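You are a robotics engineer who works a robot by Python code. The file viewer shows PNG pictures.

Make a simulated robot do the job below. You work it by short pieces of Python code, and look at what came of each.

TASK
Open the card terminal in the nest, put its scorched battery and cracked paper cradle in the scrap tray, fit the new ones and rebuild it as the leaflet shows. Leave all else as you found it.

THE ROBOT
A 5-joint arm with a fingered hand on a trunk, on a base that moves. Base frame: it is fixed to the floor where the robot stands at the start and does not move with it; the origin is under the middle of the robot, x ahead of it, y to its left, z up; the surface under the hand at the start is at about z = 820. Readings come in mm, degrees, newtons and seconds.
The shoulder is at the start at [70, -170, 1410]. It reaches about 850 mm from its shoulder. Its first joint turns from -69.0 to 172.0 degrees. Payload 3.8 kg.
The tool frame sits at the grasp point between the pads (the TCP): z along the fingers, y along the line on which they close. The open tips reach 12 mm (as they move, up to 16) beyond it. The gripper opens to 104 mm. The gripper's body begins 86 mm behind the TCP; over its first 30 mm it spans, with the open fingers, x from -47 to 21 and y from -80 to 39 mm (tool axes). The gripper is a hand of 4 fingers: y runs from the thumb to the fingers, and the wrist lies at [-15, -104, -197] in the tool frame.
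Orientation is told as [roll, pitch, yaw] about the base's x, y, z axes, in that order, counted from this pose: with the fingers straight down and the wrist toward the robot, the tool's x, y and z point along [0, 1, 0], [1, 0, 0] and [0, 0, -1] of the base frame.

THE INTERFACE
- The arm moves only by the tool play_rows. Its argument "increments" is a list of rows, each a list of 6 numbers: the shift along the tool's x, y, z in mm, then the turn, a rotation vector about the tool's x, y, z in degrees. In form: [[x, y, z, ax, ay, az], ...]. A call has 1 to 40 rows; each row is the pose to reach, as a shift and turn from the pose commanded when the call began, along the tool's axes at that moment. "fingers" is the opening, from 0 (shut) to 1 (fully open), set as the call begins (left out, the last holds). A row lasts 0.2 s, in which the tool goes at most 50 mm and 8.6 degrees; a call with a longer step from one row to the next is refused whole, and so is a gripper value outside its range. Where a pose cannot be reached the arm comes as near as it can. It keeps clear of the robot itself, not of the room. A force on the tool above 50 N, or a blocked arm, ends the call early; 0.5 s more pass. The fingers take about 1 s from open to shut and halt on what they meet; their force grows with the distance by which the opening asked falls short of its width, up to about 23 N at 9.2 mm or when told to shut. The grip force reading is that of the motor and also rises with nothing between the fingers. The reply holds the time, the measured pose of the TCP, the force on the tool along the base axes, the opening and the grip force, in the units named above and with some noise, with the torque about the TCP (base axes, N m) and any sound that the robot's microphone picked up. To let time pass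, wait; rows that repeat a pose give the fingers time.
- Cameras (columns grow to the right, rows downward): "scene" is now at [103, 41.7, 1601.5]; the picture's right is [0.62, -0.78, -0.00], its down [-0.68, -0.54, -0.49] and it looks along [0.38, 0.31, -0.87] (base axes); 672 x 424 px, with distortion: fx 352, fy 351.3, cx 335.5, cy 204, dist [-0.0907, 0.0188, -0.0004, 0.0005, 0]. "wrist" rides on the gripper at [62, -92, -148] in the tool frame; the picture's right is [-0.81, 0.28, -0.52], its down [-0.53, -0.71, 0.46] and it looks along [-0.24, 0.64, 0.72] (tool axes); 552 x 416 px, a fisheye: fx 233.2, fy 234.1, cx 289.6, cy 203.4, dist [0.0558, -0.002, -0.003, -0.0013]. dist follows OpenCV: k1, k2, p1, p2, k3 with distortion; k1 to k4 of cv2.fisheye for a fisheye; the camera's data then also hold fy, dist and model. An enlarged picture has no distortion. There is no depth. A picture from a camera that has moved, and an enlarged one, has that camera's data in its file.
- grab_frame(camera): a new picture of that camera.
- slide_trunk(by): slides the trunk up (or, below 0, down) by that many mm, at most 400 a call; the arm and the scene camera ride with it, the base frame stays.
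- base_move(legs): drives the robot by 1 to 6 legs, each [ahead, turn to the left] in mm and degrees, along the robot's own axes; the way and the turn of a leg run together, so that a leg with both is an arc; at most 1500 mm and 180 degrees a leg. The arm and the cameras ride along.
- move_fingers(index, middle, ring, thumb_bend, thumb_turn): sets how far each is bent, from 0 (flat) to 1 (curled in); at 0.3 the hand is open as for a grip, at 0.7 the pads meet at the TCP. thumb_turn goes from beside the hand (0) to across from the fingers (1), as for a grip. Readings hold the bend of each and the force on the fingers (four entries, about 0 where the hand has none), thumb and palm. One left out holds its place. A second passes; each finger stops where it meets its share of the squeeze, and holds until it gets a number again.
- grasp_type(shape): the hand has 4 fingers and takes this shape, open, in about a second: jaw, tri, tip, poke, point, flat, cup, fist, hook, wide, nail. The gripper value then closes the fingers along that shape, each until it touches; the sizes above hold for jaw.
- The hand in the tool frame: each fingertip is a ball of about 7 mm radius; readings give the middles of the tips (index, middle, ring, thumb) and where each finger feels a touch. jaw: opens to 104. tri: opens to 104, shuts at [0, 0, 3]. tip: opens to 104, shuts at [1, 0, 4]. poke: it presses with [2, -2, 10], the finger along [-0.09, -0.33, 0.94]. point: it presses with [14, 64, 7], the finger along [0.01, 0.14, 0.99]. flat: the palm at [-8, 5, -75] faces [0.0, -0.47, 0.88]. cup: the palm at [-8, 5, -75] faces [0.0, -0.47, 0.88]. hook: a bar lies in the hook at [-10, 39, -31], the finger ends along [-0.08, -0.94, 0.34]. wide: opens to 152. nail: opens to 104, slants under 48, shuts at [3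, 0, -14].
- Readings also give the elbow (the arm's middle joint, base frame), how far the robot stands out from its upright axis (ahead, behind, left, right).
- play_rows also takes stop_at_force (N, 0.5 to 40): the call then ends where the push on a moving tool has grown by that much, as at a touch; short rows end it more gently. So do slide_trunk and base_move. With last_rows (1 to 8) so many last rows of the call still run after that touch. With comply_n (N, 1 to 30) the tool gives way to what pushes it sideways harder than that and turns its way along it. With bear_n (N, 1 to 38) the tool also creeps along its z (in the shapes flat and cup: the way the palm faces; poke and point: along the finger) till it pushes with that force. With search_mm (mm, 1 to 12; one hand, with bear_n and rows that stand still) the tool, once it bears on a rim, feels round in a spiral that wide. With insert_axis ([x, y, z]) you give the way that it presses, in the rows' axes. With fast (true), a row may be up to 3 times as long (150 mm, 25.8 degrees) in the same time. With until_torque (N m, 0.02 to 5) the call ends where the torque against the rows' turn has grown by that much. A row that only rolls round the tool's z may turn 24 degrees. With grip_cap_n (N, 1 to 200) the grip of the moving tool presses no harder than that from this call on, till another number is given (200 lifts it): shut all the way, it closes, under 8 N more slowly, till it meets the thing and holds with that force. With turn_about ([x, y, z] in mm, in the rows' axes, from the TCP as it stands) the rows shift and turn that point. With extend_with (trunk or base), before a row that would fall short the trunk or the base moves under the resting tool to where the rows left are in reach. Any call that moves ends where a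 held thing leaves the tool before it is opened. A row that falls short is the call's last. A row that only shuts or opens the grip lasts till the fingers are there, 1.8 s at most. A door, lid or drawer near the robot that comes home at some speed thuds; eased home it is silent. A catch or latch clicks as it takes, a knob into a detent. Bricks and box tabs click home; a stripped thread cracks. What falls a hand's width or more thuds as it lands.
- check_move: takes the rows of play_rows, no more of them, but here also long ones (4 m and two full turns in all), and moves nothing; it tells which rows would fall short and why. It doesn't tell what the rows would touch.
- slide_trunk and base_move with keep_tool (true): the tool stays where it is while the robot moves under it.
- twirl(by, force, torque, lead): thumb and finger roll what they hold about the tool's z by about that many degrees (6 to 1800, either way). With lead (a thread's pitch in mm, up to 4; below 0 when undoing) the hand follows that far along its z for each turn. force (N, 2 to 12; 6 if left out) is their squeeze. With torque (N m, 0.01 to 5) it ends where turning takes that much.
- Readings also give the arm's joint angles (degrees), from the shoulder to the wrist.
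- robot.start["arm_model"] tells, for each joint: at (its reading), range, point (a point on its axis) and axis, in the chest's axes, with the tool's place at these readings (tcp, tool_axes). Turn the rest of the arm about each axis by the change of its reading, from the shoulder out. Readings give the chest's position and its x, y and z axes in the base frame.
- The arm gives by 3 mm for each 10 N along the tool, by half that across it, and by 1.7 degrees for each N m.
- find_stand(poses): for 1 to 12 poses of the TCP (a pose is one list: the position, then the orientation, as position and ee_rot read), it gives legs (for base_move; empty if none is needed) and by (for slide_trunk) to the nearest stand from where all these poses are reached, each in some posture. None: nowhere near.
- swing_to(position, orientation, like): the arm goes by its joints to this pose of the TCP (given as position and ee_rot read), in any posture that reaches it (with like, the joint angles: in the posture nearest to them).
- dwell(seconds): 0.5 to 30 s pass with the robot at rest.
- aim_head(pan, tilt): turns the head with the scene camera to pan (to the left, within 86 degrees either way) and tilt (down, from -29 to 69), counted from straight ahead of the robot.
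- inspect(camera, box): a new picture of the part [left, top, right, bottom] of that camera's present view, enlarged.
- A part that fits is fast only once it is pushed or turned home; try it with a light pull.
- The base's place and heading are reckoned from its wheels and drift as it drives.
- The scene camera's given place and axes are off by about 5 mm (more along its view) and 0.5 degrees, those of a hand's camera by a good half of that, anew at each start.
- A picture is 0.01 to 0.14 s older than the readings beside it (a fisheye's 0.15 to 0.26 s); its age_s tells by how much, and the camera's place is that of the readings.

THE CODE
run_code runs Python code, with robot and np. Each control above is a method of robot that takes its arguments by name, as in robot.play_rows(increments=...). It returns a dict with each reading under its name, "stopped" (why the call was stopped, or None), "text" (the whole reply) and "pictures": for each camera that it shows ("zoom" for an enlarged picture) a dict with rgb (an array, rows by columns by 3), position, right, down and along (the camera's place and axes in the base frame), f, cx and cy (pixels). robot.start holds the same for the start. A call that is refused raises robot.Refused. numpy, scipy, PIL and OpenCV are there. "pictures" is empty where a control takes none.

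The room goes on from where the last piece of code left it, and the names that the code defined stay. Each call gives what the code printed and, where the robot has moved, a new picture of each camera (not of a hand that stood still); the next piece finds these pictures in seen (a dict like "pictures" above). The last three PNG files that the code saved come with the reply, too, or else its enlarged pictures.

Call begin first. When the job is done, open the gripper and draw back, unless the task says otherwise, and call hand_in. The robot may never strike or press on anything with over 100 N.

Request:
begin()

```text
The code runs in /workdir/runs/start0.
time: 0.0
position: [447.1, -428.1, 1027.4]
ee_rot: [0.0, 0.0, 0.0]
contact_force: [0.0, -1.4, 0.2]
moment: [-0.02, -0.02, 0.01]
width: 103.6
finger_force: 0.0
shape: jaw
bend: [0.3, 0.3, 0.3, 0.3, 0.97]
finger forces: [0.0, 0.0, 0.0, 0.0, 0.0, 0.1]
fingertips: [[5.9, 57.8, 2.9], [-11.3, 59.8, 4.2], [-28.0, 58.6, 0.0], [-0.3, -59.4, 1.3]]
joint angles: [-53.0, 111.4, 0.0, 105.2, 0.0, -15.2, 111.4]
elbow: [191.2, -487.0, 1460.4]
trunk travel left (down, up): [-862.0, 78.0]
robot x, y, heading: [1.2, -1.5, -0.2]
stands out: [523.0, 272.0, 309.0, 557.0]
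chest position: [1.1, 0.8, 1410.2]
chest axes: [[1.0, 0.0, 0.0], [0.0, 1.0, 0.0003], [0.0, -0.0003, 1.0]]
head pan, tilt: [38.5, 60.7]
at 0 s; pictures: scene, wrist
```

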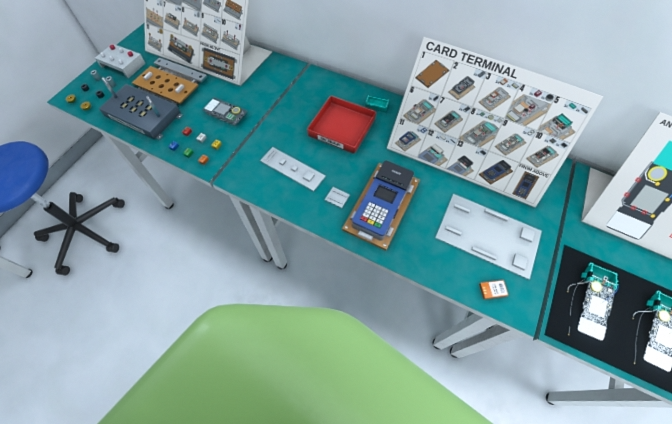

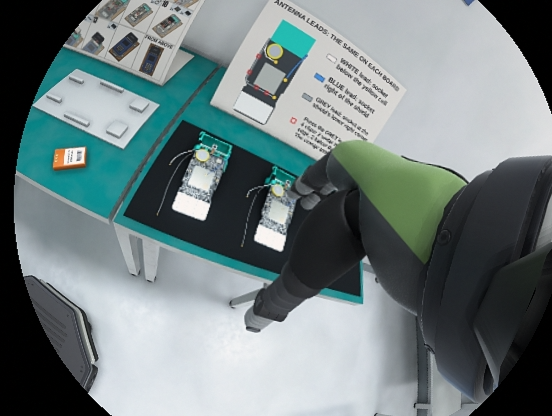

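```python
from PIL import Image
import cv2
print(robot.start.keys())
print(robot.start['arm_model'])
def save(p,name):
    Image.fromarray(p['rgb']).save(name)
r=robot.inspect(camera='scene',box=[385,30,610,210]); z=r['pictures']['zoom']; print(z['rgb'].shape, {k:v for k,v in z.items() if k!='rgb'}); save(z,'a.png')
r=robot.inspect(camera='scene',box=[250,80,450,260]); save(r['pictures']['zoom'],'b.png')
r=robot.inspect(camera='scene',box=[420,180,560,310]); save(r['pictures']['zoom'],'c.png')
print({k:v for k,v in robot.start['pictures']['scene'].items() if k!='rgb'})
```

```text
dict_keys(['stopped', 'text', 'time', 'position', 'ee_rot', 'contact_force', 'moment', 'width', 'finger_force', 'shape', 'bend', 'finger forces', 'fingertips', 'joint angles', 'elbow', 'trunk travel left (down, up)', 'robot x, y, heading', 'stands out', 'chest position', 'chest axes', 'head pan, tilt', 'pictures', 'arm_model'])
{'at': [-53.0, 111.37, 0.0, 105.25, 0.0, -15.24, 111.36], 'range': [[-66.0, 170.0], [-23.0, 147.0], [0.0, 0.0], [2.0, 144.0], [0.0, 0.0], [-115.0, 115.0], [-172.0, 172.0]], 'point': [[69.9, -100.0, 0.1], [69.9, -169.2, 0.1], [99.6, -264.0, 22.5], [186.6, -485.4, 51.0], [245.3, -489.8, -24.1], [342.5, -442.6, -183.7], [375.6, -442.6, -227.7]], 'axis': [[0.0, -1.0, 0.0003], [-0.6019, 0.0002, 0.7986], [0.0, 0.0, 0.0], [0.7437, 0.3645, 0.5604], [0.0, 0.0, 0.0], [0.7437, 0.3645, 0.5604], [0.6018, -0.0001, -0.7986]], 'slides': [False, False, False, False, False, False, False], 'tcp': [446.9, -427.7, -381.0], 'tool_axes': [[-0.0001, 1.0, -0.0002], [1.0, 0.0001, 0.0], [0.0, -0.0002, -1.0]]}
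(422, 672, 3) {'position': array([ 103. ,   41.7, 1601.5]), 'right': array([ 6.229e-01, -7.823e-01, -2.000e-04]), 'down': array([-0.6821, -0.5429, -0.4898]), 'along': array([ 0.3831,  0.3053, -0.8718]), 'f': 767.2, 'cx': -39.5, 'cy': 408.1, 'age_s': 0.02}
{'position': array([ 103. ,   41.7, 1601.5]), 'right': array([ 6.229e-01, -7.823e-01, -2.000e-04]), 'down': array([-0.6821, -0.5429, -0.4898]), 'along': array([ 0.3831,  0.3053, -0.8718]), 'f': 352.0, 'cx': 335.5, 'cy': 204.0, 'fy': 351.3, 'dist': array([-0.0907,  0.0188, -0.0004,  0.0005,  0.    ]), 'model': 'radial', 'age_s': 0.02}
at 0 s; pictures: a.png, b.png, c.png
```

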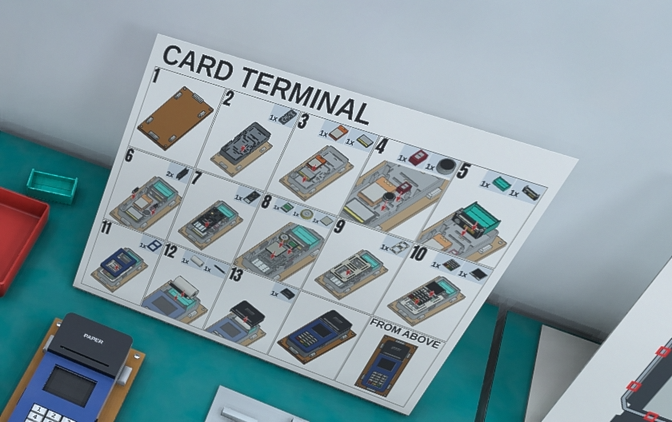

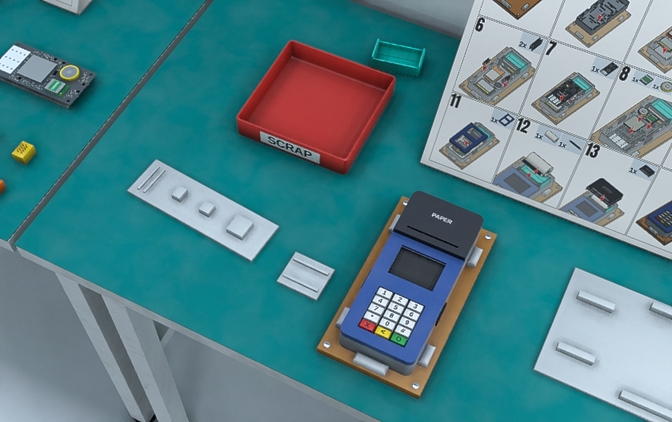

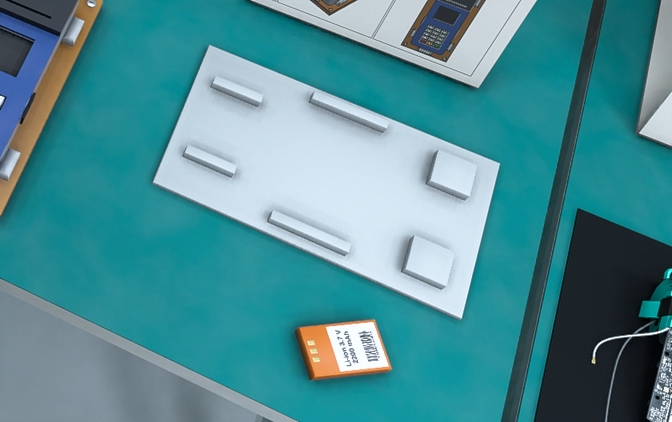

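```python
def zoom(cam,box,name=None):
    r=robot.inspect(camera=cam,box=[int(b) for b in box]); z=r['pictures']['zoom']
    if name: save(z,name)
    return z
zoom('scene',[405,50,515,120],'a.png')
zoom('scene',[480,70,590,140],'b.png')
zoom('scene',[390,90,500,160],'c.png')
```

```text
at 0 s; pictures: a.png, b.png, c.png
```

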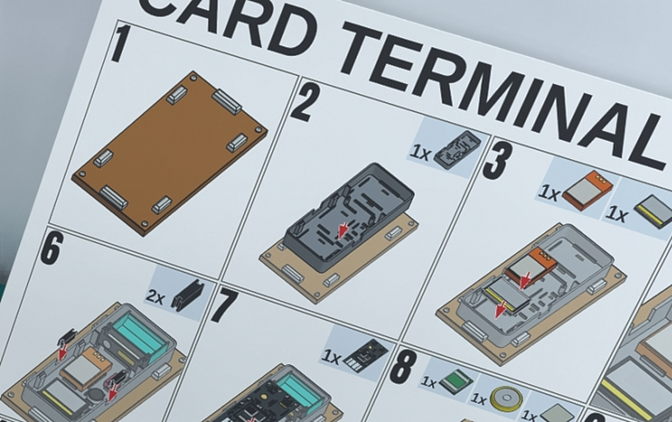

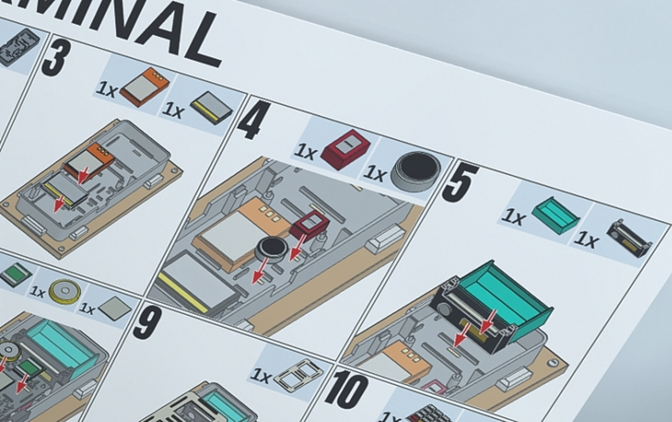

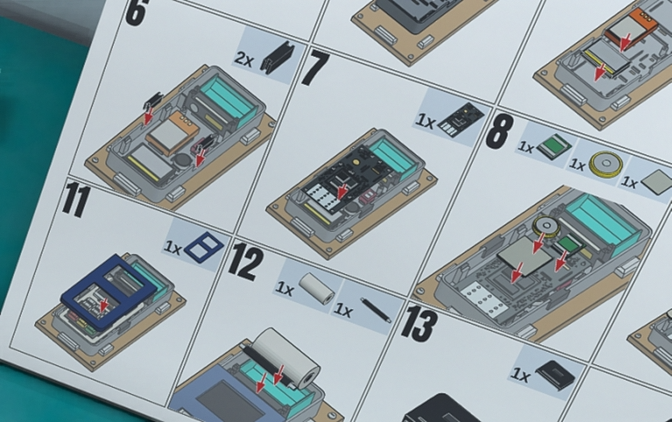

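```python
zoom('scene',[460,105,570,175],'a.png')
zoom('scene',[390,125,500,195],'b.png')
zoom('scene',[455,140,565,210],'c.png')
```

```text
at 0 s; pictures: a.png, b.png, c.png
```

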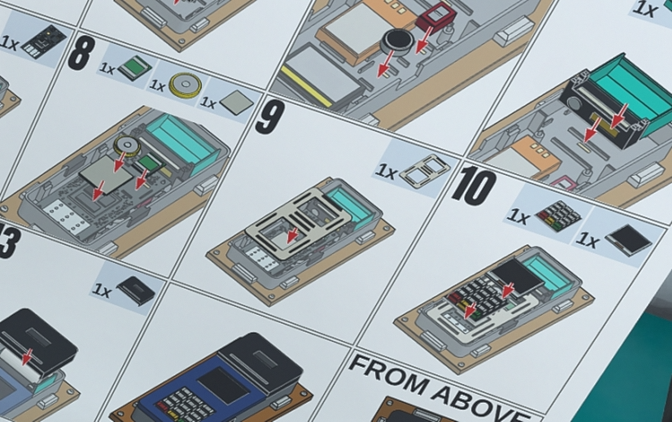

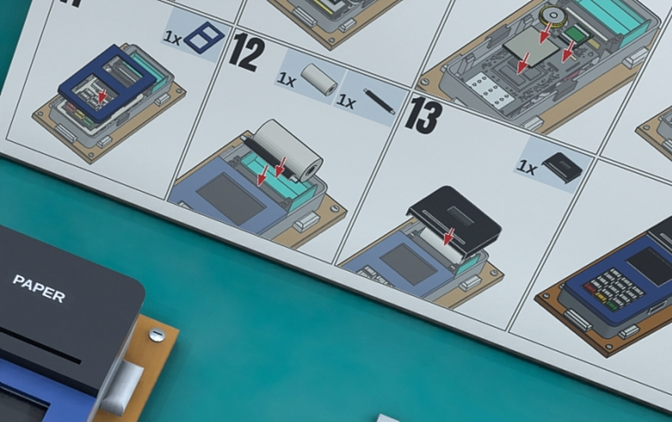

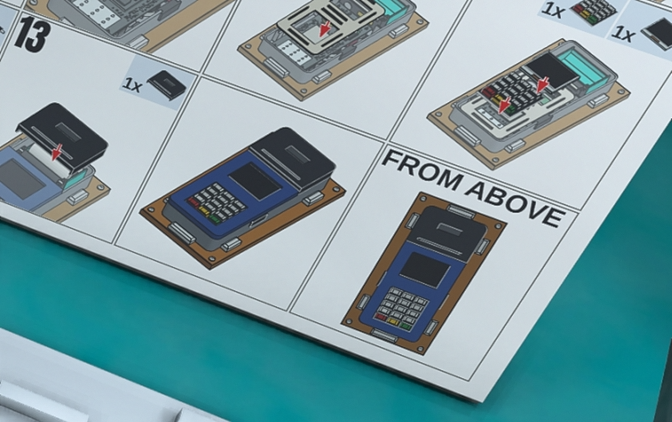

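```python
zoom('scene',[315,155,465,255],'a.png')
zoom('scene',[250,140,360,212],'b.png')
zoom('scene',[300,85,410,157],'c.png')
```

```text
at 0 s; pictures: a.png, b.png, c.png
```

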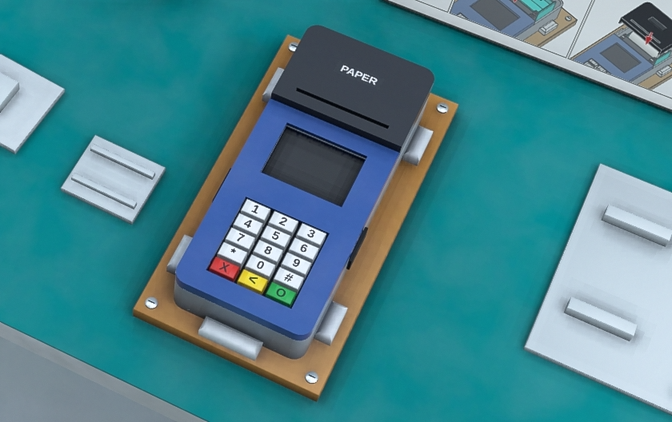

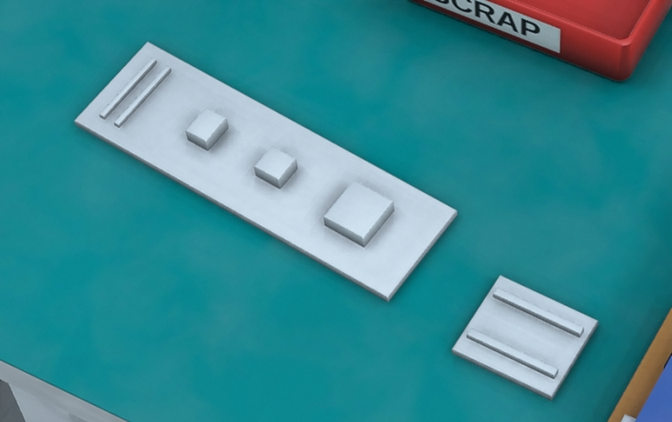

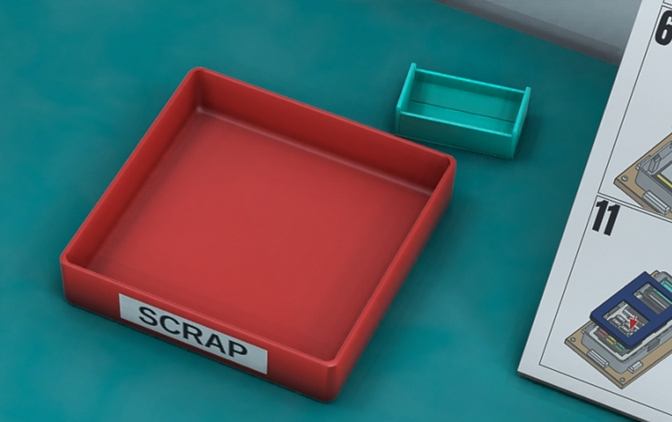

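```python
import time
from scipy.spatial.transform import Rotation as Rot
np.set_printoptions(precision=2,suppress=True,linewidth=160)
def ray(p,u,v):
    f=p['f']; fy=p.get('fy',f)
    if 'model' in p and p.get('dist') is not None:
        K=np.array([[f,0,p['cx']],[0,fy,p['cy']],[0,0,1.]])
        pt=np.array([[[u,v]]],float)
        if p['model']=='radial': x,y=cv2.undistortPoints(pt,K,np.array(p['dist'],float))[0,0]
        else: x,y=cv2.fisheye.undistortPoints(pt,K,np.array(p['dist'],float)[:4])[0,0]
    else: x,y=(u-p['cx'])/f,(v-p['cy'])/fy
    d=x*np.array(p['right'])+y*np.array(p['down'])+np.array(p['along'])
    return np.array(p['position'],float),d/np.linalg.norm(d)
def onz(p,u,v,z):
    o,d=ray(p,u,v); return o+d*(z-o[2])/d[2]
def proj(p,X):
    X=np.atleast_2d(np.array(X,float))-p['position']
    c=np.stack([X@p['right'],X@p['down'],X@p['along']],1)
    f=p['f']; fy=p.get('fy',f)
    if 'model' in p and p.get('dist') is not None:
        K=np.array([[f,0,p['cx']],[0,fy,p['cy']],[0,0,1.]])
        if p['model']=='radial': return cv2.projectPoints(c,np.zeros(3),np.zeros(3),K,np.array(p['dist'],float))[0][:,0]
        return cv2.fisheye.projectPoints(c[None],np.zeros(3),np.zeros(3),K,np.array(p['dist'],float)[:4])[0][0]
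    return np.stack([f*c[:,0]/c[:,2]+p['cx'],fy*c[:,1]/c[:,2]+p['cy']],1)
S0=robot.start['pictures']['scene']
print({k:v for k,v in robot.start['pictures']['wrist'].items() if k!='rgb'})
for n,(u,v) in dict(nestBL=(342,229),nestBR=(386,250),nestTR=(420,179),nestTL=(381,162),bigBL=(435,237),bigBR=(531,279),bigTR=(542,231),bigTL=(453,194),batt=(494,290),small=(337,197),longL=(261,161),longR=(314,191),tray=(342,128),cradle=(377,103),edge1=(212,186),edge2=(535,338),leafL=(387,148),leafR=(536,207)).items():
    print(n,onz(S0,u,v,820))
```

```text
{'position': array([ 353.3, -365.7, 1176.7]), 'right': array([ 0.28, -0.81,  0.52]), 'down': array([-0.71, -0.53, -0.46]), 'along': array([ 0.64, -0.24, -0.72]), 'f': 233.2, 'cx': 289.6, 'cy': 203.4, 'fy': 234.1, 'dist': array([ 0.06, -0.  , -0.  , -0.  ]), 'model': 'fisheye', 'age_s': 0.185}
nestBL [401.26 259.07 820.  ]
nestBR [422.82 143.01 820.  ]
nestTR [646.72 186.78 820.  ]
nestTL [627.35 300.24 820.  ]
bigBL [525.07  68.12 820.  ]
bigBR [ 573.25 -167.81  820.  ]
bigTR [ 708.55 -139.43  820.  ]
bigTL [661.12  93.82 820.  ]
batt [ 495.15 -108.66  820.  ]
small [465.03 325.26 820.  ]
longL [425.09 560.42 820.  ]
longR [441.99 383.36 820.  ]
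tray [657.2  459.02 820.  ]
cradle [804.22 437.58 820.  ]
edge1 [285.14 606.05 820.  ]
edge2 [ 454.34 -231.4   820.  ]
leafL [677.94 314.81 820.  ]
leafR [764.79 -99.22 820.  ]
at 0 s; pictures: none, as the robot has not moved
```

```python
from scipy.optimize import least_squares
AM=robot.start['arm_model']
JI=[0,1,3,5,6]
AX=np.array([AM['axis'][i] for i in JI]); AX/=np.linalg.norm(AX,axis=1)[:,None]
PT=np.array([AM['point'][i] for i in JI]); Q0=np.array([AM['at'][i] for i in JI]); RG=np.array([AM['range'][i] for i in JI])
T0p=np.array(AM['tcp']); T0R=np.array(AM['tool_axes']).T
R0=np.array([[0,1,0],[1,0,0],[0,0,-1.]]).T
def rpy2R(rpy): return Rot.from_euler('xyz',rpy,degrees=True).as_matrix()@R0
def R2rpy(R): return Rot.from_matrix(R@R0.T).as_euler('xyz',degrees=True)
def rodr(a,t):
    K=np.array([[0,-a[2],a[1]],[a[2],0,-a[0]],[-a[1],a[0],0]]); return np.eye(3)+np.sin(t)*K+(1-np.cos(t))*K@K
def fk(q,full=False):
    R=np.eye(3); t=np.zeros(3); pts=[]
    for i in range(5):
        pts.append(R@PT[i]+t)
        Ri=rodr(AX[i],np.radians(q[i]-Q0[i])); ti=PT[i]-Ri@PT[i]
        t=R@ti+t; R=R@Ri
    if full: return R@T0p+t,R@T0R,np.array(pts)
    return R@T0p+t,R@T0R
def ik(p,R,q0=None,h0=1410):
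    # p: x,y relative to the chest's axis, z absolute; returns q, chest height, residual
    def res(x):
        pp,RR=fk(x[:5]); pp=pp+[0,0,x[5]]
        return np.r_[pp-p,200*Rot.from_matrix(RR@R.T).as_rotvec()]
    x0=np.r_[np.clip(Q0 if q0 is None else q0,RG[:,0]+.1,RG[:,1]-.1),min(h0,1487)]
    s=least_squares(res,x0,bounds=(np.r_[RG[:,0],548],np.r_[RG[:,1],1488]),x_scale=[1,1,1,1,1,5],max_nfev=60)
    return s.x[:5],s.x[5],np.linalg.norm(s.fun)
seeds=[Q0,[0,30,90,0,0],[30,20,60,30,90],[-30,60,90,-30,90],[60,60,60,-60,0],[0,90,60,0,130],[30,10,40,60,-30]]
def ikall(p,R):
    out=[]
    for s in seeds:
        q,h,e=ik(p,R,np.array(s,float),1300)
        if e<0.5 and not any(np.abs(q-o[0]).max()<2 for o in out): out.append((q,h))
    return out
t=time.time()
for yaw in [0,45,90,135]:
    for x,y in [(450,-400),(450,-200),(450,0),(450,200),(600,-200),(600,0),(600,200)]:
        print(yaw,x,y,[(np.round(q),round(h)) for q,h in ikall(np.array([x,y,860.]),rpy2R([0,0,yaw]))])
print(time.time()-t)
```

```text
0 450 -400 [(array([-53., 115., 110., -20., 115.]), 1233)]
0 450 -200 []
0 450 0 []
0 450 200 []
0 600 -200 []
0 600 0 []
0 600 200 []
45 450 -400 [(array([-49., 115.,  94.,  24.,  79.]), 1199)]
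45 450 -200 [(array([-20., 145., 125.,  12., 116.]), 1002)]
45 450 0 []
45 450 200 []
45 600 -200 []
45 600 0 []
45 600 200 []
90 450 -400 [(array([-53., 129.,  78.,  63.,  51.]), 1135)]
90 450 -200 []
90 450 0 []
90 450 200 []
90 600 -200 []
90 600 0 []
90 600 200 []
135 450 -400 []
135 450 -200 []
135 450 0 []
135 450 200 []
135 600 -200 []
135 600 0 []
135 600 200 []
4.683187961578369
at 0 s; pictures: none, as the robot has not moved
```

```python
w_tool=T0R.T@AX[4]; W_tool=T0R.T@(PT[3]-T0p)
print('roll axis in tool',w_tool,'wrist centre',W_tool)
def rodv(a,t):
    K=np.array([[0,-a[2],a[1]],[a[2],0,-a[0]],[-a[1],a[0],0]]); return np.eye(3)+np.sin(t)[:,None,None]*K+(1-np.cos(t))[:,None,None]*(K@K)
def fkv(q):
    N=len(q); R=np.tile(np.eye(3),(N,1,1)); t=np.zeros((N,3)); pts=[]
    for i in range(5):
        pts.append(R@PT[i]+t)
        Ri=rodv(AX[i],np.radians(q[:,i]-Q0[i])); ti=PT[i]-Ri@PT[i]
        t=np.einsum('nij,nj->ni',R,ti)+t; R=R@Ri
    return R@T0p+t,R@T0R,np.stack(pts,1)
rng=np.random.default_rng(0)
N=600000
q=rng.uniform(RG[:,0],RG[:,1],(N,5)); q[:,3]=0; q[:,4]=0
p,R,pts=fkv(q); wa=R@w_tool
q2=q.copy(); q2[:,3]=90; _,Rb,_=fkv(q2); wb=Rb@w_tool
A=wa[:,2];B=wb[:,2];C=-w_tool[2]; M=np.hypot(A,B); ok=M>abs(C)
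sol=[]
for s in (1,-1):
    th=np.degrees(np.arctan2(B,A)+s*np.arccos(np.clip(C/M,-1,1))); th=(th+180)%360-180
    qq=q.copy(); qq[:,3]=th; qq=qq[ok&(np.abs(th)<115)]
    _,Ra,_=fkv(qq); qb=qq.copy(); qb[:,4]=90; _,Rb,_=fkv(qb)
    wv=Ra@w_tool; za=Ra[:,:,2]; zb=Rb[:,:,2]; par=wv*w_tool[2]
    d=np.array([0,0,-1.])-par
    qq[:,4]=np.degrees(np.arctan2(((zb-par)*d).sum(1),((za-par)*d).sum(1)))
    sol.append(qq[np.abs(qq[:,4])<172])
QS=np.vstack(sol); PS,RS,PTS=fkv(QS); YS=np.degrees(np.arctan2(RS[:,1,1],RS[:,0,1])); HS=860-PS[:,2]
print(len(QS),RS[:,2,2].max())
try:
    import matplotlib; matplotlib.use('Agg'); import matplotlib.pyplot as plt; print('mpl ok')
except Exception as e: print(e)
img=np.full((2*400,4*330,3),255,np.uint8)
for k,yaw in enumerate([-60,-30,0,30,60,90,120,150]):
    m=(np.abs(YS-yaw)<4)&(HS<1488)&(HS>950)
    ox,oy=(k%4)*330,(k//4)*400
    f=lambda x,y:(int(ox+130-y/5.),int(oy+250-x/4.))
    f=lambda x,y:(int(ox+100-y/5.),int(oy+250-x/5.))
    for g in range(-1000,1001,200):
        if -600<=g<=1000: cv2.line(img,f(g,400),f(g,-1000),(210,210,210) if g else (0,0,0),1)
        if -1000<=g<=400: cv2.line(img,f(-600,g),f(1000,g),(210,210,210) if g else (0,0,0),1)
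    for P,h in zip(PS[m],HS[m]):
        c=cv2.applyColorMap(np.uint8([[(h-950)/540*255]]),cv2.COLORMAP_JET)[0,0][::-1]
        cv2.circle(img,f(P[0],P[1]),1,tuple(int(v) for v in c),-1)
    cv2.putText(img,str(yaw),(ox+10,oy+30),0,0.8,(0,0,0),2)
Image.fromarray(img).save('a.png')
```

```text
roll axis in tool [-0.   0.6  0.8] wrist centre [ -14.93 -104.4  -197.3 ]
370029 -1.0000000195270302
No module named 'matplotlib'
at 0 s; pictures: a.png
```

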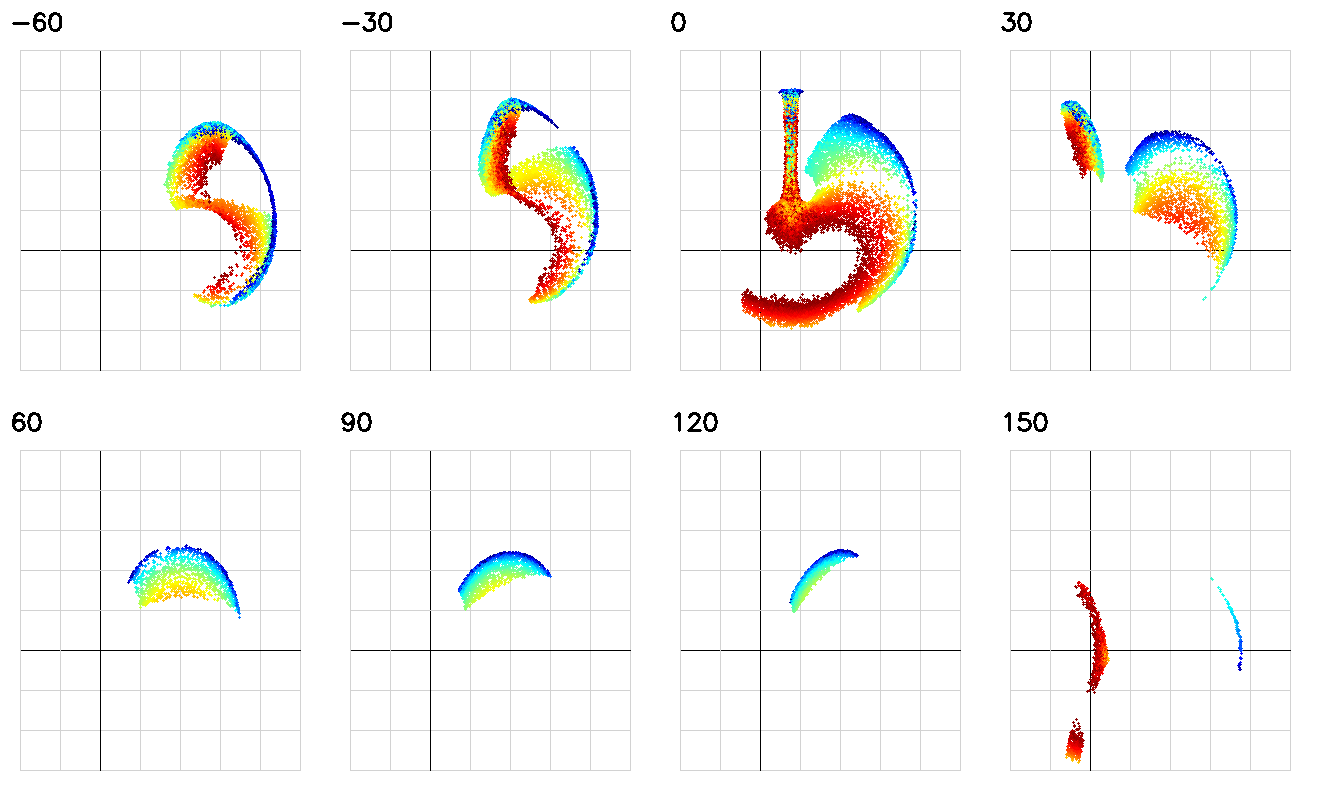

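```python
ST=dict(robot.start)
def rows_to(p,R,cur=None):
    cp,cR=cur if cur is not None else (np.array(ST['position']),rpy2R(ST['ee_rot']))
    return list(cR.T@(np.array(p,float)-cp))+list(np.degrees(Rot.from_matrix(cR.T@R).as_rotvec()))
p0=np.array(ST['position'])
for d,yaw in [([0,0,-30],0),([0,0,-60],0),([0,0,-100],0),([0,0,-160],0),([0,0,60],0),([0,0,100],0),([50,0,0],0),([100,0,0],0),([-100,0,0],0),([0,100,0],0),([0,-100,0],0),([0,0,0],20),([0,0,0],45),([0,0,0],90),([0,0,0],-30)]:
    r=robot.check_move(increments=[rows_to(p0+d,rpy2R([0,0,yaw]))])
    print(d,yaw,[(np.round(q),round(h)) for q,h in ikall(p0+d,rpy2R([0,0,yaw]))],r['text'])
```

```text
[0, 0, -30] 0 [(array([-53., 111., 105., -15., 111.]), 1378)] would fall short: row 1 (row 1: the arm can't take that pose from this posture; short by 29.0 mm and 0.0 degrees; no clear posture reaches the last pose from here; with extend_with the robot looks for a place from which the rows are in reach)
fingertips at the last pose, as now bent (base frame): [[505.0, -422.0, 995.0], [506.0, -439.0, 994.0], [506.0, -456.0, 998.0], [388.0, -428.0, 996.0]]
[0, 0, -60] 0 [(array([-53., 111., 105., -15., 111.]), 1348)] would fall short: row 1 (row 1: the arm can't take that pose from this posture; short by 59.0 mm and 0.0 degrees; no clear posture reaches the last pose from here; with extend_with the robot looks for a place from which the rows are in reach)
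fingertips at the last pose, as now bent (base frame): [[505.0, -422.0, 965.0], [506.0, -439.0, 964.0], [506.0, -456.0, 968.0], [388.0, -428.0, 966.0]]
[0, 0, -100] 0 [(array([-53., 111., 105., -15., 111.]), 1308)] would fall short: row 1 (row 1: the arm can't take that pose from this posture; short by 99.0 mm and 0.0 degrees; the last pose is in reach with the trunk moved by -100.0 mm; with extend_with the robot looks for a place from which the rows are in reach)
fingertips at the last pose, as now bent (base frame): [[505.0, -422.0, 925.0], [506.0, -439.0, 924.0], [506.0, -456.0, 928.0], [388.0, -428.0, 926.0]]
[0, 0, -160] 0 [(array([-53., 111., 105., -15., 111.]), 1248)] would fall short: row 1 (row 1: the arm can't take that pose from this posture; short by 159.0 mm and 0.0 degrees; no clear posture reaches the last pose from here; with extend_with the robot looks for a place from which the rows are in reach)
fingertips at the last pose, as now bent (base frame): [[505.0, -422.0, 865.0], [506.0, -439.0, 864.0], [506.0, -456.0, 868.0], [388.0, -428.0, 866.0]]
[0, 0, 60] 0 [(array([-53., 111., 105., -15., 111.]), 1468)] would fall short: row 1 (row 1: the arm can't take that pose from this posture; short by 60.0 mm and 0.0 degrees; no clear posture reaches the last pose from here; with extend_with the robot looks for a place from which the rows are in reach)
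fingertips at the last pose, as now bent (base frame): [[505.0, -422.0, 1085.0], [506.0, -439.0, 1084.0], [506.0, -456.0, 1088.0], [388.0, -428.0, 1086.0]]
[0, 0, 100] 0 [] would fall short: row 1 (row 1: the arm can't take that pose from this posture; short by 100.0 mm and 0.0 degrees; no clear posture reaches the last pose from here; with extend_with the robot looks for a place from which the rows are in reach)
fingertips at the last pose, as now bent (base frame): [[505.0, -422.0, 1125.0], [506.0, -439.0, 1124.0], [506.0, -456.0, 1128.0], [388.0, -428.0, 1126.0]]
[50, 0, 0] 0 [(array([-53., 121., 100., -10., 121.]), 1374)] would fall short: row 1 (row 1: the arm can't take that pose from this posture; short by 48.0 mm and 0.0 degrees; no clear posture reaches the last pose from here; it does with the tool turned by [-15.0, 0.0, 0.0] degrees about the base axes; with extend_with the robot looks for a place from which the rows are in reach)
fingertips at the last pose, as now bent (base frame): [[555.0, -422.0, 1025.0], [556.0, -439.0, 1024.0], [556.0, -456.0, 1028.0], [438.0, -428.0, 1026.0]]
[100, 0, 0] 0 [(array([-53., 130.,  92.,  -2., 130.]), 1337)] would fall short: row 1 (row 1: the arm can't take that pose from this posture; short by 98.0 mm and 0.0 degrees; the last pose is in reach with the trunk moved by -600.0 mm; with extend_with the robot looks for a place from which the rows are in reach)
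fingertips at the last pose, as now bent (base frame): [[605.0, -422.0, 1025.0], [606.0, -439.0, 1024.0], [606.0, -456.0, 1028.0], [488.0, -428.0, 1026.0]]
[-100, 0, 0] 0 [(array([-53.,  87., 109., -19.,  87.]), 1479)] would fall short: row 1 (row 1: the arm can't take that pose from this posture; short by 98.0 mm and 0.0 degrees; no clear posture reaches the last pose from here; it does with the base -100.0 mm ahead and 0.0 to the left; with extend_with the robot looks for a place from which the rows are in reach)
fingertips at the last pose, as now bent (base frame): [[405.0, -422.0, 1025.0], [406.0, -439.0, 1024.0], [406.0, -456.0, 1028.0], [288.0, -428.0, 1026.0]]
[0, 100, 0] 0 [(array([-53., 126., 122., -32., 126.]), 1377)] would fall short: row 1 (row 1: the arm can't take that pose from this posture; short by 88.0 mm and 0.0 degrees; no clear posture reaches the last pose from here; with extend_with the robot looks for a place from which the rows are in reach)
fingertips at the last pose, as now bent (base frame): [[505.0, -322.0, 1025.0], [506.0, -339.0, 1024.0], [506.0, -356.0, 1028.0], [388.0, -328.0, 1026.0]]
[0, -100, 0] 0 [(array([-53., 106.,  86.,   4., 106.]), 1407)] would fall short: row 1 (row 1: the arm can't take that pose from this posture; short by 88.0 mm and 0.0 degrees; another posture of the arm reaches the last pose; with extend_with the robot looks for a place from which the rows are in reach)
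fingertips at the last pose, as now bent (base frame): [[505.0, -522.0, 1025.0], [506.0, -539.0, 1024.0], [506.0, -556.0, 1028.0], [388.0, -528.0, 1026.0]]
[0, 0, 0] 20 [(array([-50., 109.,  98.,   4.,  94.]), 1398)] would fall short: row 1 (row 1: the arm can't take that pose from this posture; short by 2.0 mm and 14.0 degrees; no clear posture reaches the last pose from here; with extend_with the robot looks for a place from which the rows are in reach)
fingertips at the last pose, as now bent (base frame): [[499.0, -402.0, 1025.0], [506.0, -418.0, 1024.0], [512.0, -434.0, 1028.0], [392.0, -448.0, 1026.0]]
[0, 0, 0] 45 [(array([-50., 113.,  89.,  29.,  77.]), 1370)] would fall short: row 1 (row 1: the arm can't take that pose from this posture; short by 2.0 mm and 38.0 degrees; no clear posture reaches the last pose from here; it does with the tool turned by [-11.0, 11.0, 0.0] degrees about the base axes; with extend_with the robot looks for a place from which the rows are in reach)
fingertips at the last pose, as now bent (base frame): [[484.0, -383.0, 1025.0], [496.0, -394.0, 1024.0], [508.0, -406.0, 1028.0], [405.0, -470.0, 1026.0]]
[0, 0, 0] 90 [(array([-55., 127.,  72.,  67.,  49.]), 1304), (array([-29., 139.,  46., 111.,  72.]), 960)] would fall short: row 1 (row 1: the arm can't take that pose from this posture; short by 3.0 mm and 81.0 degrees; the last pose is in reach with the trunk moved by -100.0 mm; with extend_with the robot looks for a place from which the rows are in reach)
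fingertips at the last pose, as now bent (base frame): [[441.0, -370.0, 1025.0], [458.0, -369.0, 1024.0], [475.0, -369.0, 1028.0], [447.0, -487.0, 1026.0]]
[0, 0, 0] -30 [] would fall short: row 1 (row 1: the arm can't take that pose from this posture; short by 1.0 mm and 26.0 degrees; no clear posture reaches the last pose from here; it does with the tool turned by [13.0, -7.0, 0.0] degrees about the base axes; with extend_with the robot looks for a place from which the rows are in reach)
fingertips at the last pose, as now bent (base frame): [[500.0, -452.0, 1025.0], [493.0, -467.0, 1024.0], [484.0, -482.0, 1028.0], [396.0, -398.0, 1026.0]]
at 0 s; pictures: scene, wrist
```

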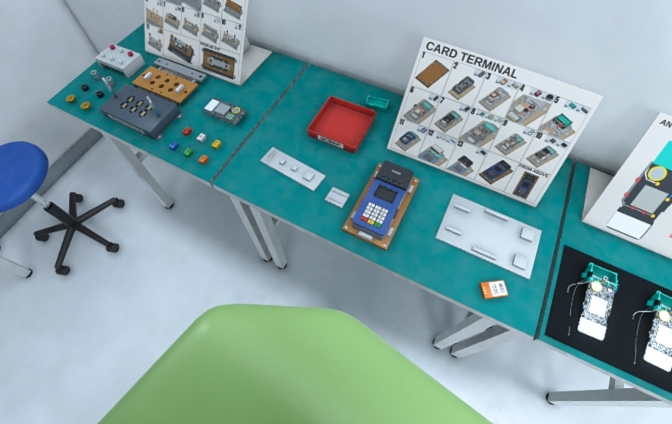

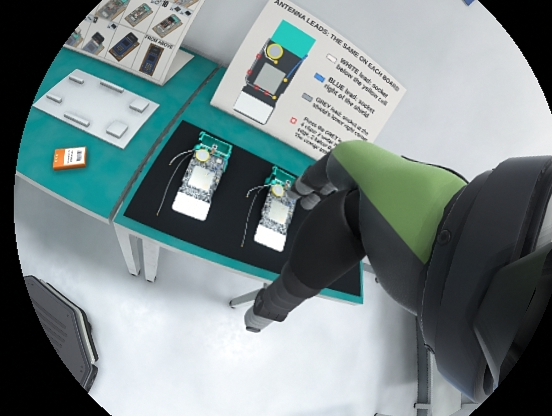

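```python
def show(r,extra=()):
    global ST
    ST=r
    print('t',r['time'],'pos',r['position'],'rot',r['ee_rot'],'F',r['contact_force'],'w',r['width'],'chest',r.get('chest position'),'q',r.get('joint angles'),'stop',r['stopped'],*[ (k,r.get(k)) for k in extra])
    return r
r=show(robot.play_rows(increments=[[0,0,-10,0,0,0],[0,0,-20,0,0,0]])); print(r['text'])
r=show(robot.play_rows(increments=[[0,0,10,0,0,0],[0,0,20,0,0,0]])); print(r['text'][:300])
```

```text
t 0.5 pos [448.2, -427.7, 1027.5] rot [0.0, 0.0, 0.0] F [-0.3, -0.1, 0.7] w 103.6 chest [1.0, 0.8, 1410.2] q [-53.0, 111.5, 0.0, 105.3, 0.0, -15.2, 111.5] stop None
time: 0.5
position: [448.2, -427.7, 1027.5]
ee_rot: [0.0, 0.0, 0.0]
contact_force: [-0.3, -0.1, 0.7]
moment: [0.02, -0.01, 0.04]
width: 103.6
finger_force: 0.1
shape: jaw
bend: [0.3, 0.3, 0.3, 0.3, 0.97]
finger forces: [0.0, 0.1, 0.0, 0.0, 0.1, 0.1]
fingertips: [[5.9, 57.8, 2.9], [-11.3, 59.8, 4.2], [-28.0, 58.6, 0.0], [-0.3, -59.4, 1.3]]
joint angles: [-53.0, 111.5, 0.0, 105.3, 0.0, -15.2, 111.5]
elbow: [187.6, -480.9, 1460.0]
out of reach, approached as far as the arm can: row 1 (row 1: the arm can't take that pose from this posture; short by 10.0 mm and 0.0 degrees)
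joints allow a turn about the tool's z of: [0.0, 0.0]
trunk travel left (down, up): [-862.0, 78.0]
robot x, y, heading: [1.2, -1.5, -0.2]
stands out: [524.0, 272.0, 309.0, 556.0]
chest position: [1.0, 0.8, 1410.2]
chest axes: [[1.0, 0.0, 0.0], [0.0, 1.0, 0.0003], [0.0, -0.0003, 1.0]]
head pan, tilt: [38.5, 60.7]
t 1.0 pos [447.2, -428.4, 1028.5] rot [0.0, -0.1, 0.0] F [0.0, -0.4, 0.6] w 103.6 chest [1.0, 0.8, 1410.2] q [-52.9, 111.3, 0.0, 105.2, 0.0, -15.1, 111.2] stop None
time: 1.0
position: [447.2, -428.4, 1028.5]
ee_rot: [0.0, -0.1, 0.0]
contact_force: [0.0, -0.4, 0.6]
moment: [0.03, 0.0, -0.01]
width: 103.6
finger_force: 0.0
shape: jaw
bend: [0.3, 0.3, 0.3, 0.3, 0.97]
finger forces: [0.0, 0.0, 0.0, 0.0, 0.0, 0.0]
fingertips: [[5.9, 57.8, 2.9], [-11.3, 59.8, 4.2],
at 1 s; pictures: scene, wrist
```

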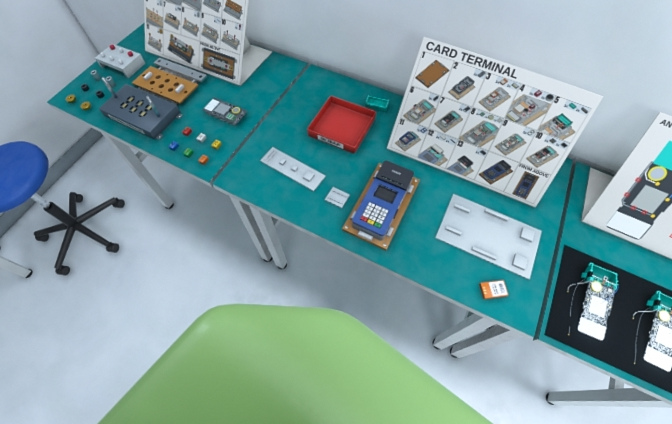

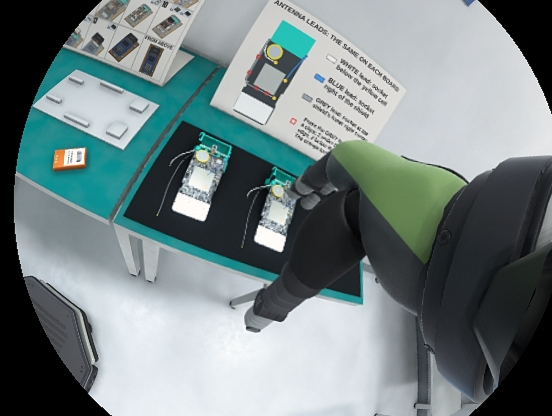

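```python
LOG=[]
def rec(r):
    global ST
    ST=r; LOG.append({k:r.get(k) for k in ('time','position','ee_rot','joint angles','chest position','chest axes','robot x, y, heading','contact_force','width')}); return r
def show(r,extra=()):
    rec(r)
    print('t',r['time'],'pos',r['position'],'rot',r['ee_rot'],'F',r['contact_force'],'w',r['width'],'h',r['chest position'][2],'q',[r['joint angles'][i] for i in JI],'stop',r['stopped'],*[ (k,r.get(k)) for k in extra])
    for l in r['text'].split('\n'):
        if any(s in l for s in ('reach','sound','click','thud','heard','left the','slip','crack')): print('   !!',l)
    return r
def chest(r=None):
    r=r or ST; return np.array(r['chest position'],float),np.array(r['chest axes'],float).T
def qnow(r=None):
    r=r or ST; return np.array([r['joint angles'][i] for i in JI],float)
def pose(r=None):
    r=r or ST; return np.array(r['position'],float),rpy2R(r['ee_rot'])
def ikfree(p,R,q0):
    # chest frame; z is left free
    def res(x):
        pp,RR=fk(x); return np.r_[(pp-p)[:2],200*Rot.from_matrix(RR@R.T).as_rotvec()]
    s=least_squares(res,q0,method='lm'); return s.x,np.linalg.norm(s.fun)
def qrows(qs):
    p0,Rr=fk(qnow()); rows=[]
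    for q in qs:
        p,R=fk(q); rows.append([float(v) for v in np.r_[Rr.T@(p-p0),np.degrees(Rot.from_matrix(Rr.T@R).as_rotvec())]])
    return rows
rec(r)
c,C=chest(); p,R=pose()
q1,e=ikfree(C.T@(p-c),C.T@rpy2R([0,0,45]),qnow()); print(q1,e,fk(q1)[0]+c)
qs=[qnow()+(q1-qnow())*t for t in np.linspace(0,1,11)[1:]]
rows=qrows(qs); print(np.array(rows))
print(robot.check_move(increments=rows)['text'])
show(robot.play_rows(increments=rows))
for b in (2,-1,-1,10,-10): show(robot.slide_trunk(by=b))
```

```text
[-50.34 113.18  88.88  28.7   77.16] 1.8426661596996304e-13 [ 447.2  -428.51 1066.73]
[[  0.44   0.83  -1.38   0.67  -0.1   -4.43]
 [  0.72   1.45  -3.3    1.19  -0.18  -8.88]
 [  0.87   1.85  -5.76   1.56  -0.24 -13.36]
 [  0.87   2.04  -8.74   1.79  -0.27 -17.85]
 [  0.75   2.04 -12.24   1.88  -0.28 -22.35]
 [  0.5    1.83 -16.24   1.82  -0.27 -26.87]
 [  0.14   1.42 -20.74   1.6   -0.23 -31.38]
 [ -0.32   0.81 -25.72   1.24  -0.17 -35.89]
 [ -0.88   0.   -31.18   0.73  -0.09 -40.39]
 [ -1.52  -1.01 -37.11   0.07   0.01 -44.87]]
every row is in reach
fingertips at the last pose, as now bent (base frame): [[483.0, -384.0, 1061.0], [496.0, -396.0, 1060.0], [508.0, -408.0, 1064.0], [404.0, -471.0, 1063.0]]
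t 3.5 pos [446.0, -431.0, 1066.0] rot [-0.1, 0.0, 44.7] F [0.3, 0.1, 1.0] w 103.6 h 1410.2 q [-50.3, 113.0, 89.0, 28.3, 77.2] stop None
t 4.1 pos [446.0, -431.2, 1067.5] rot [-0.1, 0.0, 44.6] F [-0.1, -0.6, -0.4] w 103.6 h 1410.9 q [-50.3, 113.1, 88.9, 28.4, 77.3] stop None
t 4.5 pos [445.9, -431.2, 1067.2] rot [-0.1, 0.0, 44.6] F [0.6, -0.2, 0.3] w 103.6 h 1410.7 q [-50.4, 113.1, 88.9, 28.4, 77.3] stop None
t 5.1 pos [445.7, -430.8, 1066.0] rot [-0.1, 0.1, 44.6] F [1.4, -0.1, 0.4] w 103.6 h 1410.7 q [-50.5, 113.0, 89.1, 28.0, 77.2] stop None
t 5.8 pos [446.2, -431.3, 1074.5] rot [0.0, 0.0, 44.7] F [-0.1, 0.5, 0.1] w 103.6 h 1419.9 q [-50.3, 112.9, 88.8, 28.6, 77.2] stop None
t 6.7 pos [446.0, -430.5, 1065.3] rot [-0.1, 0.0, 44.7] F [0.1, 0.1, -0.6] w 103.6 h 1410.3 q [-50.4, 113.0, 88.9, 28.4, 77.3] stop None
at 7 s; pictures: scene, wrist
```

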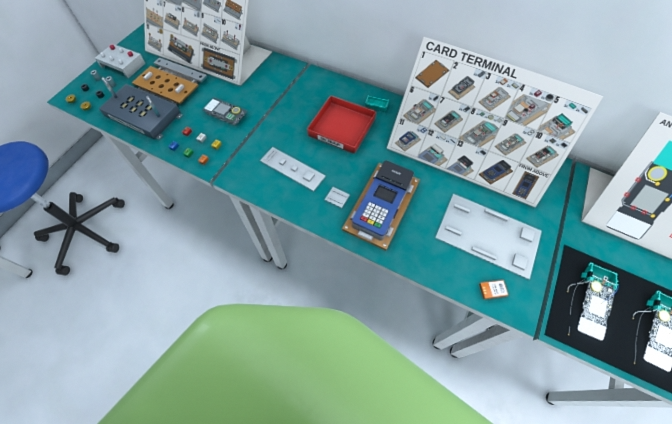

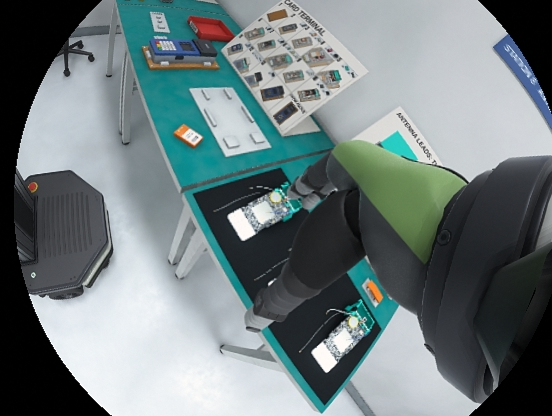

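```python
img=np.full((2*400,4*330,3),255,np.uint8)
for k,yaw in enumerate([-120,-105,-90,-75,-45,-15,0,15]):
    m=(np.abs(YS-yaw)<2.5)&(HS<1488)&(HS>950)
    ox,oy=(k%4)*330,(k//4)*400
    f=lambda x,y:(int(ox+50-y/4.),int(oy+280-x/4.))
    for g in range(-1000,1001,100):
        if -400<=g<=900: cv2.line(img,f(g,100),f(g,-1000),((210,210,210) if g%500 else (120,120,120)) if g else (0,0,0),1)
        if -1000<=g<=100: cv2.line(img,f(-400,g),f(900,g),((210,210,210) if g%500 else (120,120,120)) if g else (0,0,0),1)
    for P,h in zip(PS[m],HS[m]):
        c=cv2.applyColorMap(np.uint8([[(h-950)/540*255]]),cv2.COLORMAP_JET)[0,0][::-1]
        cv2.circle(img,f(P[0],P[1]),1,tuple(int(v) for v in c),-1)
    cv2.putText(img,str(yaw),(ox+10,oy+30),0,0.8,(0,0,0),2)
Image.fromarray(img).save('a.png')
TH=np.radians(11.4); BO=np.array([524,222,0.]); BR=rodr(np.array([0,0,1.]),TH)
for uv in [(268,261),(281,267),(441,345),(456,354),(165,207)]: print(uv,BR.T@(onz(S0,*uv,0)-BO))
print(BR.T@(-BO))
```

```text
(268, 261) [-76.09 462.46   0.  ]
(281, 267) [-73.07 390.99   0.  ]
(441, 345) [ -64.86 -410.58    0.  ]
(456, 354) [ -71.6  -482.18    0.  ]
(165, 207) [ -76.8  1114.46    0.  ]
[-557.54 -114.05    0.  ]
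at 7 s; pictures: a.png
```

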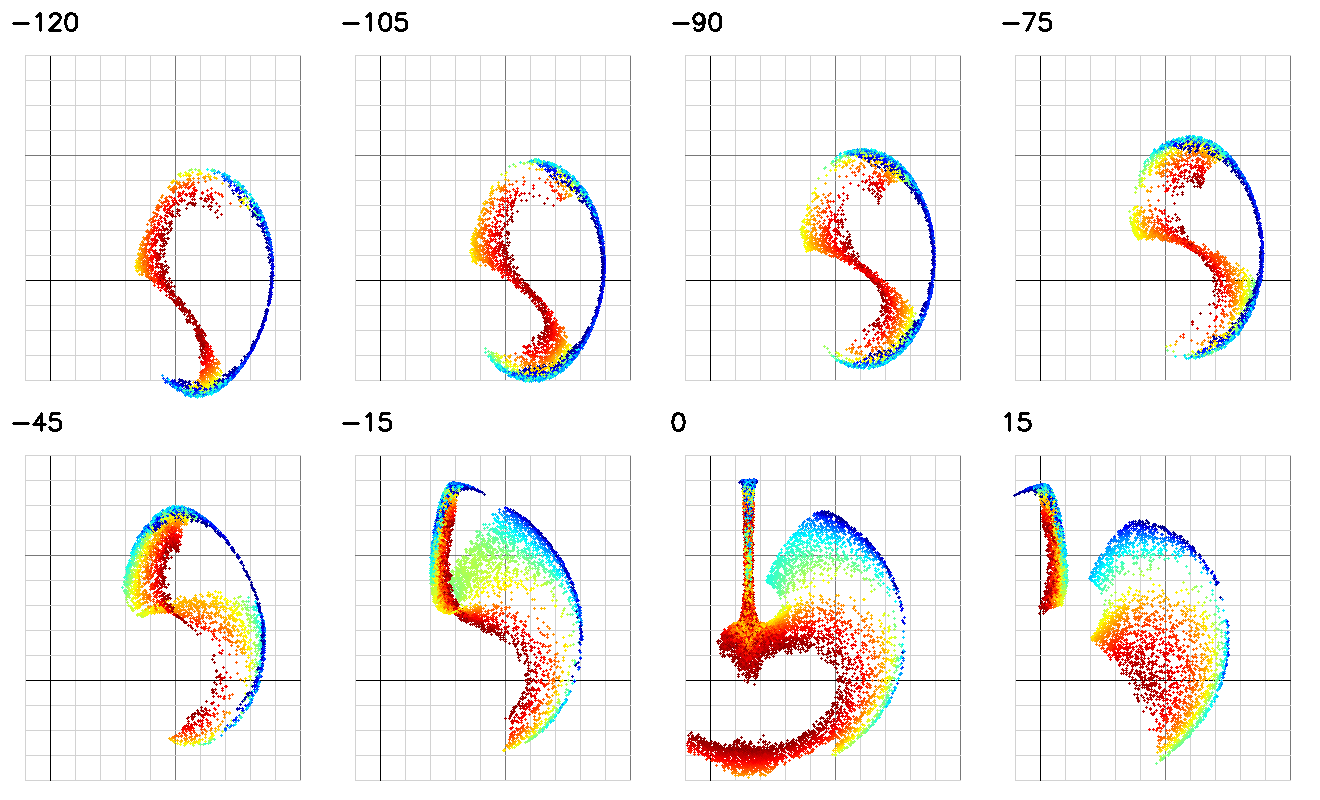

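```python
def grab(cam,name=None):
    p=robot.grab_frame(camera=cam)['pictures'][cam]
    if name: save(p,name)
    return p
r=robot.aim_head(pan=-86,tilt=50); grab('scene','a.png')
r=robot.aim_head(pan=86,tilt=50); grab('scene','b.png')
r=show(robot.aim_head(pan=15,tilt=55))
for P,yaw in [((330,-520),0),((330,-600),0),((330,-400),0),((450,-520),0),((330,-520),-90),((330,-600),-90),((250,-600),-90),((400,-600),-90),((250,-520),-90)]:
    m=(np.abs(YS-yaw)<4)&(np.hypot(PS[:,0]-P[0],PS[:,1]-P[1])<25)
    out=[]
    for s in QS[m][:12]:
        q,e=ikfree(np.array([*P,0.]),rpy2R([0,0,yaw]),s)
        if e<0.1 and not any(np.abs(q-o).max()<1 for o in out): out.append(q)
    print(P,yaw,[(np.round(q),round(860-fk(q)[0][2]),np.round(fk(q,True)[2][2])) for q in out])
```

```text
t 14.0 pos [445.8, -430.4, 1065.2] rot [-0.1, 0.0, 44.7] F [0.2, -0.3, 0.1] w 103.6 h 1410.3 q [-50.4, 113.0, 88.9, 28.3, 77.3] stop None
(330, -520) 0 [(array([-53.,  84.,  90.,  -0.,  84.]), 1332, array([  57., -507.,  -46.]))]
(330, -600) 0 [(array([-53.,  87.,  74.,  16.,  87.]), 1308, array([  72., -508.,  -36.]))]
(330, -400) 0 [(array([-53.,  83., 115., -25.,  83.]), 1315, array([  54., -506.,  -49.]))]
(450, -520) 0 [(array([-53., 107.,  87.,   3., 107.]), 1239, array([ 166., -494.,   36.]))]
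(330, -520) -90 [(array([-10.,  37.,  83., -75.,  96.]), 1428, array([  51., -376., -270.]))]
(330, -600) -90 [(array([  2.,  37.,  51., -52.,  89.]), 1482, array([ 109., -374., -270.]))]
(250, -600) -90 [(array([ -9.,  37.,  52., -45.,  95.]), 1516, array([  57., -375., -271.]))]
(400, -600) -90 [(array([ 11.,  38.,  52., -61.,  83.]), 1427, array([ 152., -376., -258.]))]
(250, -520) -90 [(array([-24.,  39.,  86., -68., 105.]), 1456, array([  -8., -385., -252.]))]
at 14 s; pictures: scene, wrist, a.png, b.png
```

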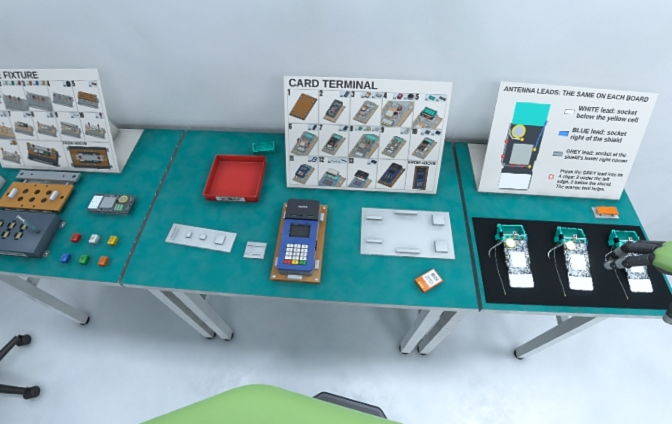

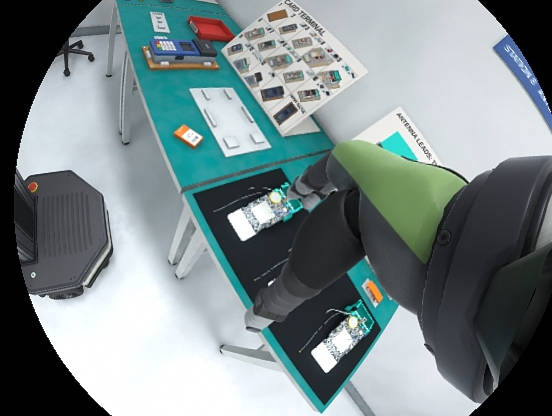

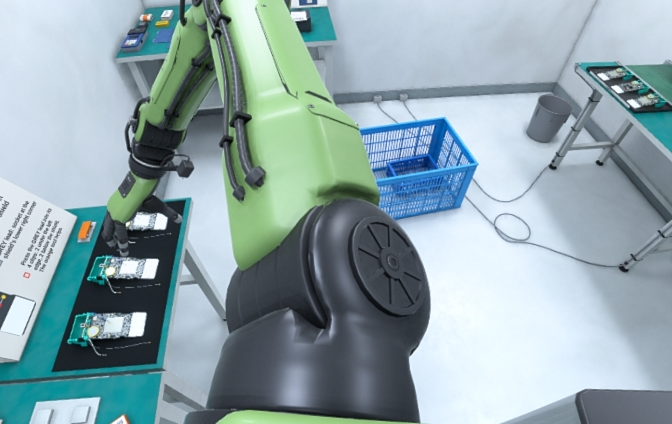

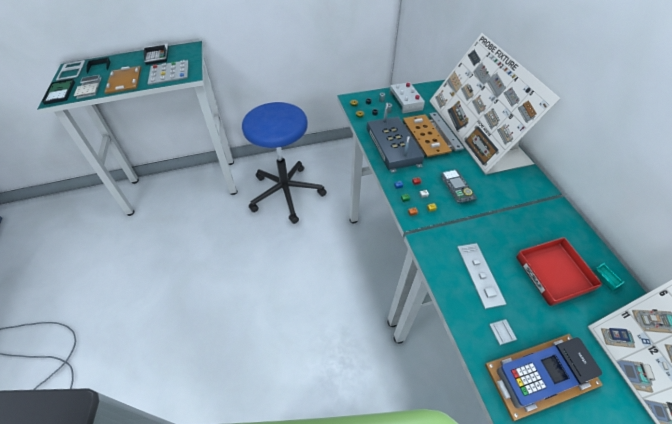

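```python
def big(cam,box,name,s=1.6):
    z=zoom(cam,box); im=Image.fromarray(z['rgb']); im=im.resize((int(im.width*s),int(im.height*s)),Image.LANCZOS); im.save(name); return z
big('scene',[315,85,425,155],'a.png',2)
big('scene',[345,88,455,158],'b.png',2)
big('scene',[283,122,393,192],'c.png',2)
```

```text
at 14 s; pictures: a.png, b.png, c.png
```

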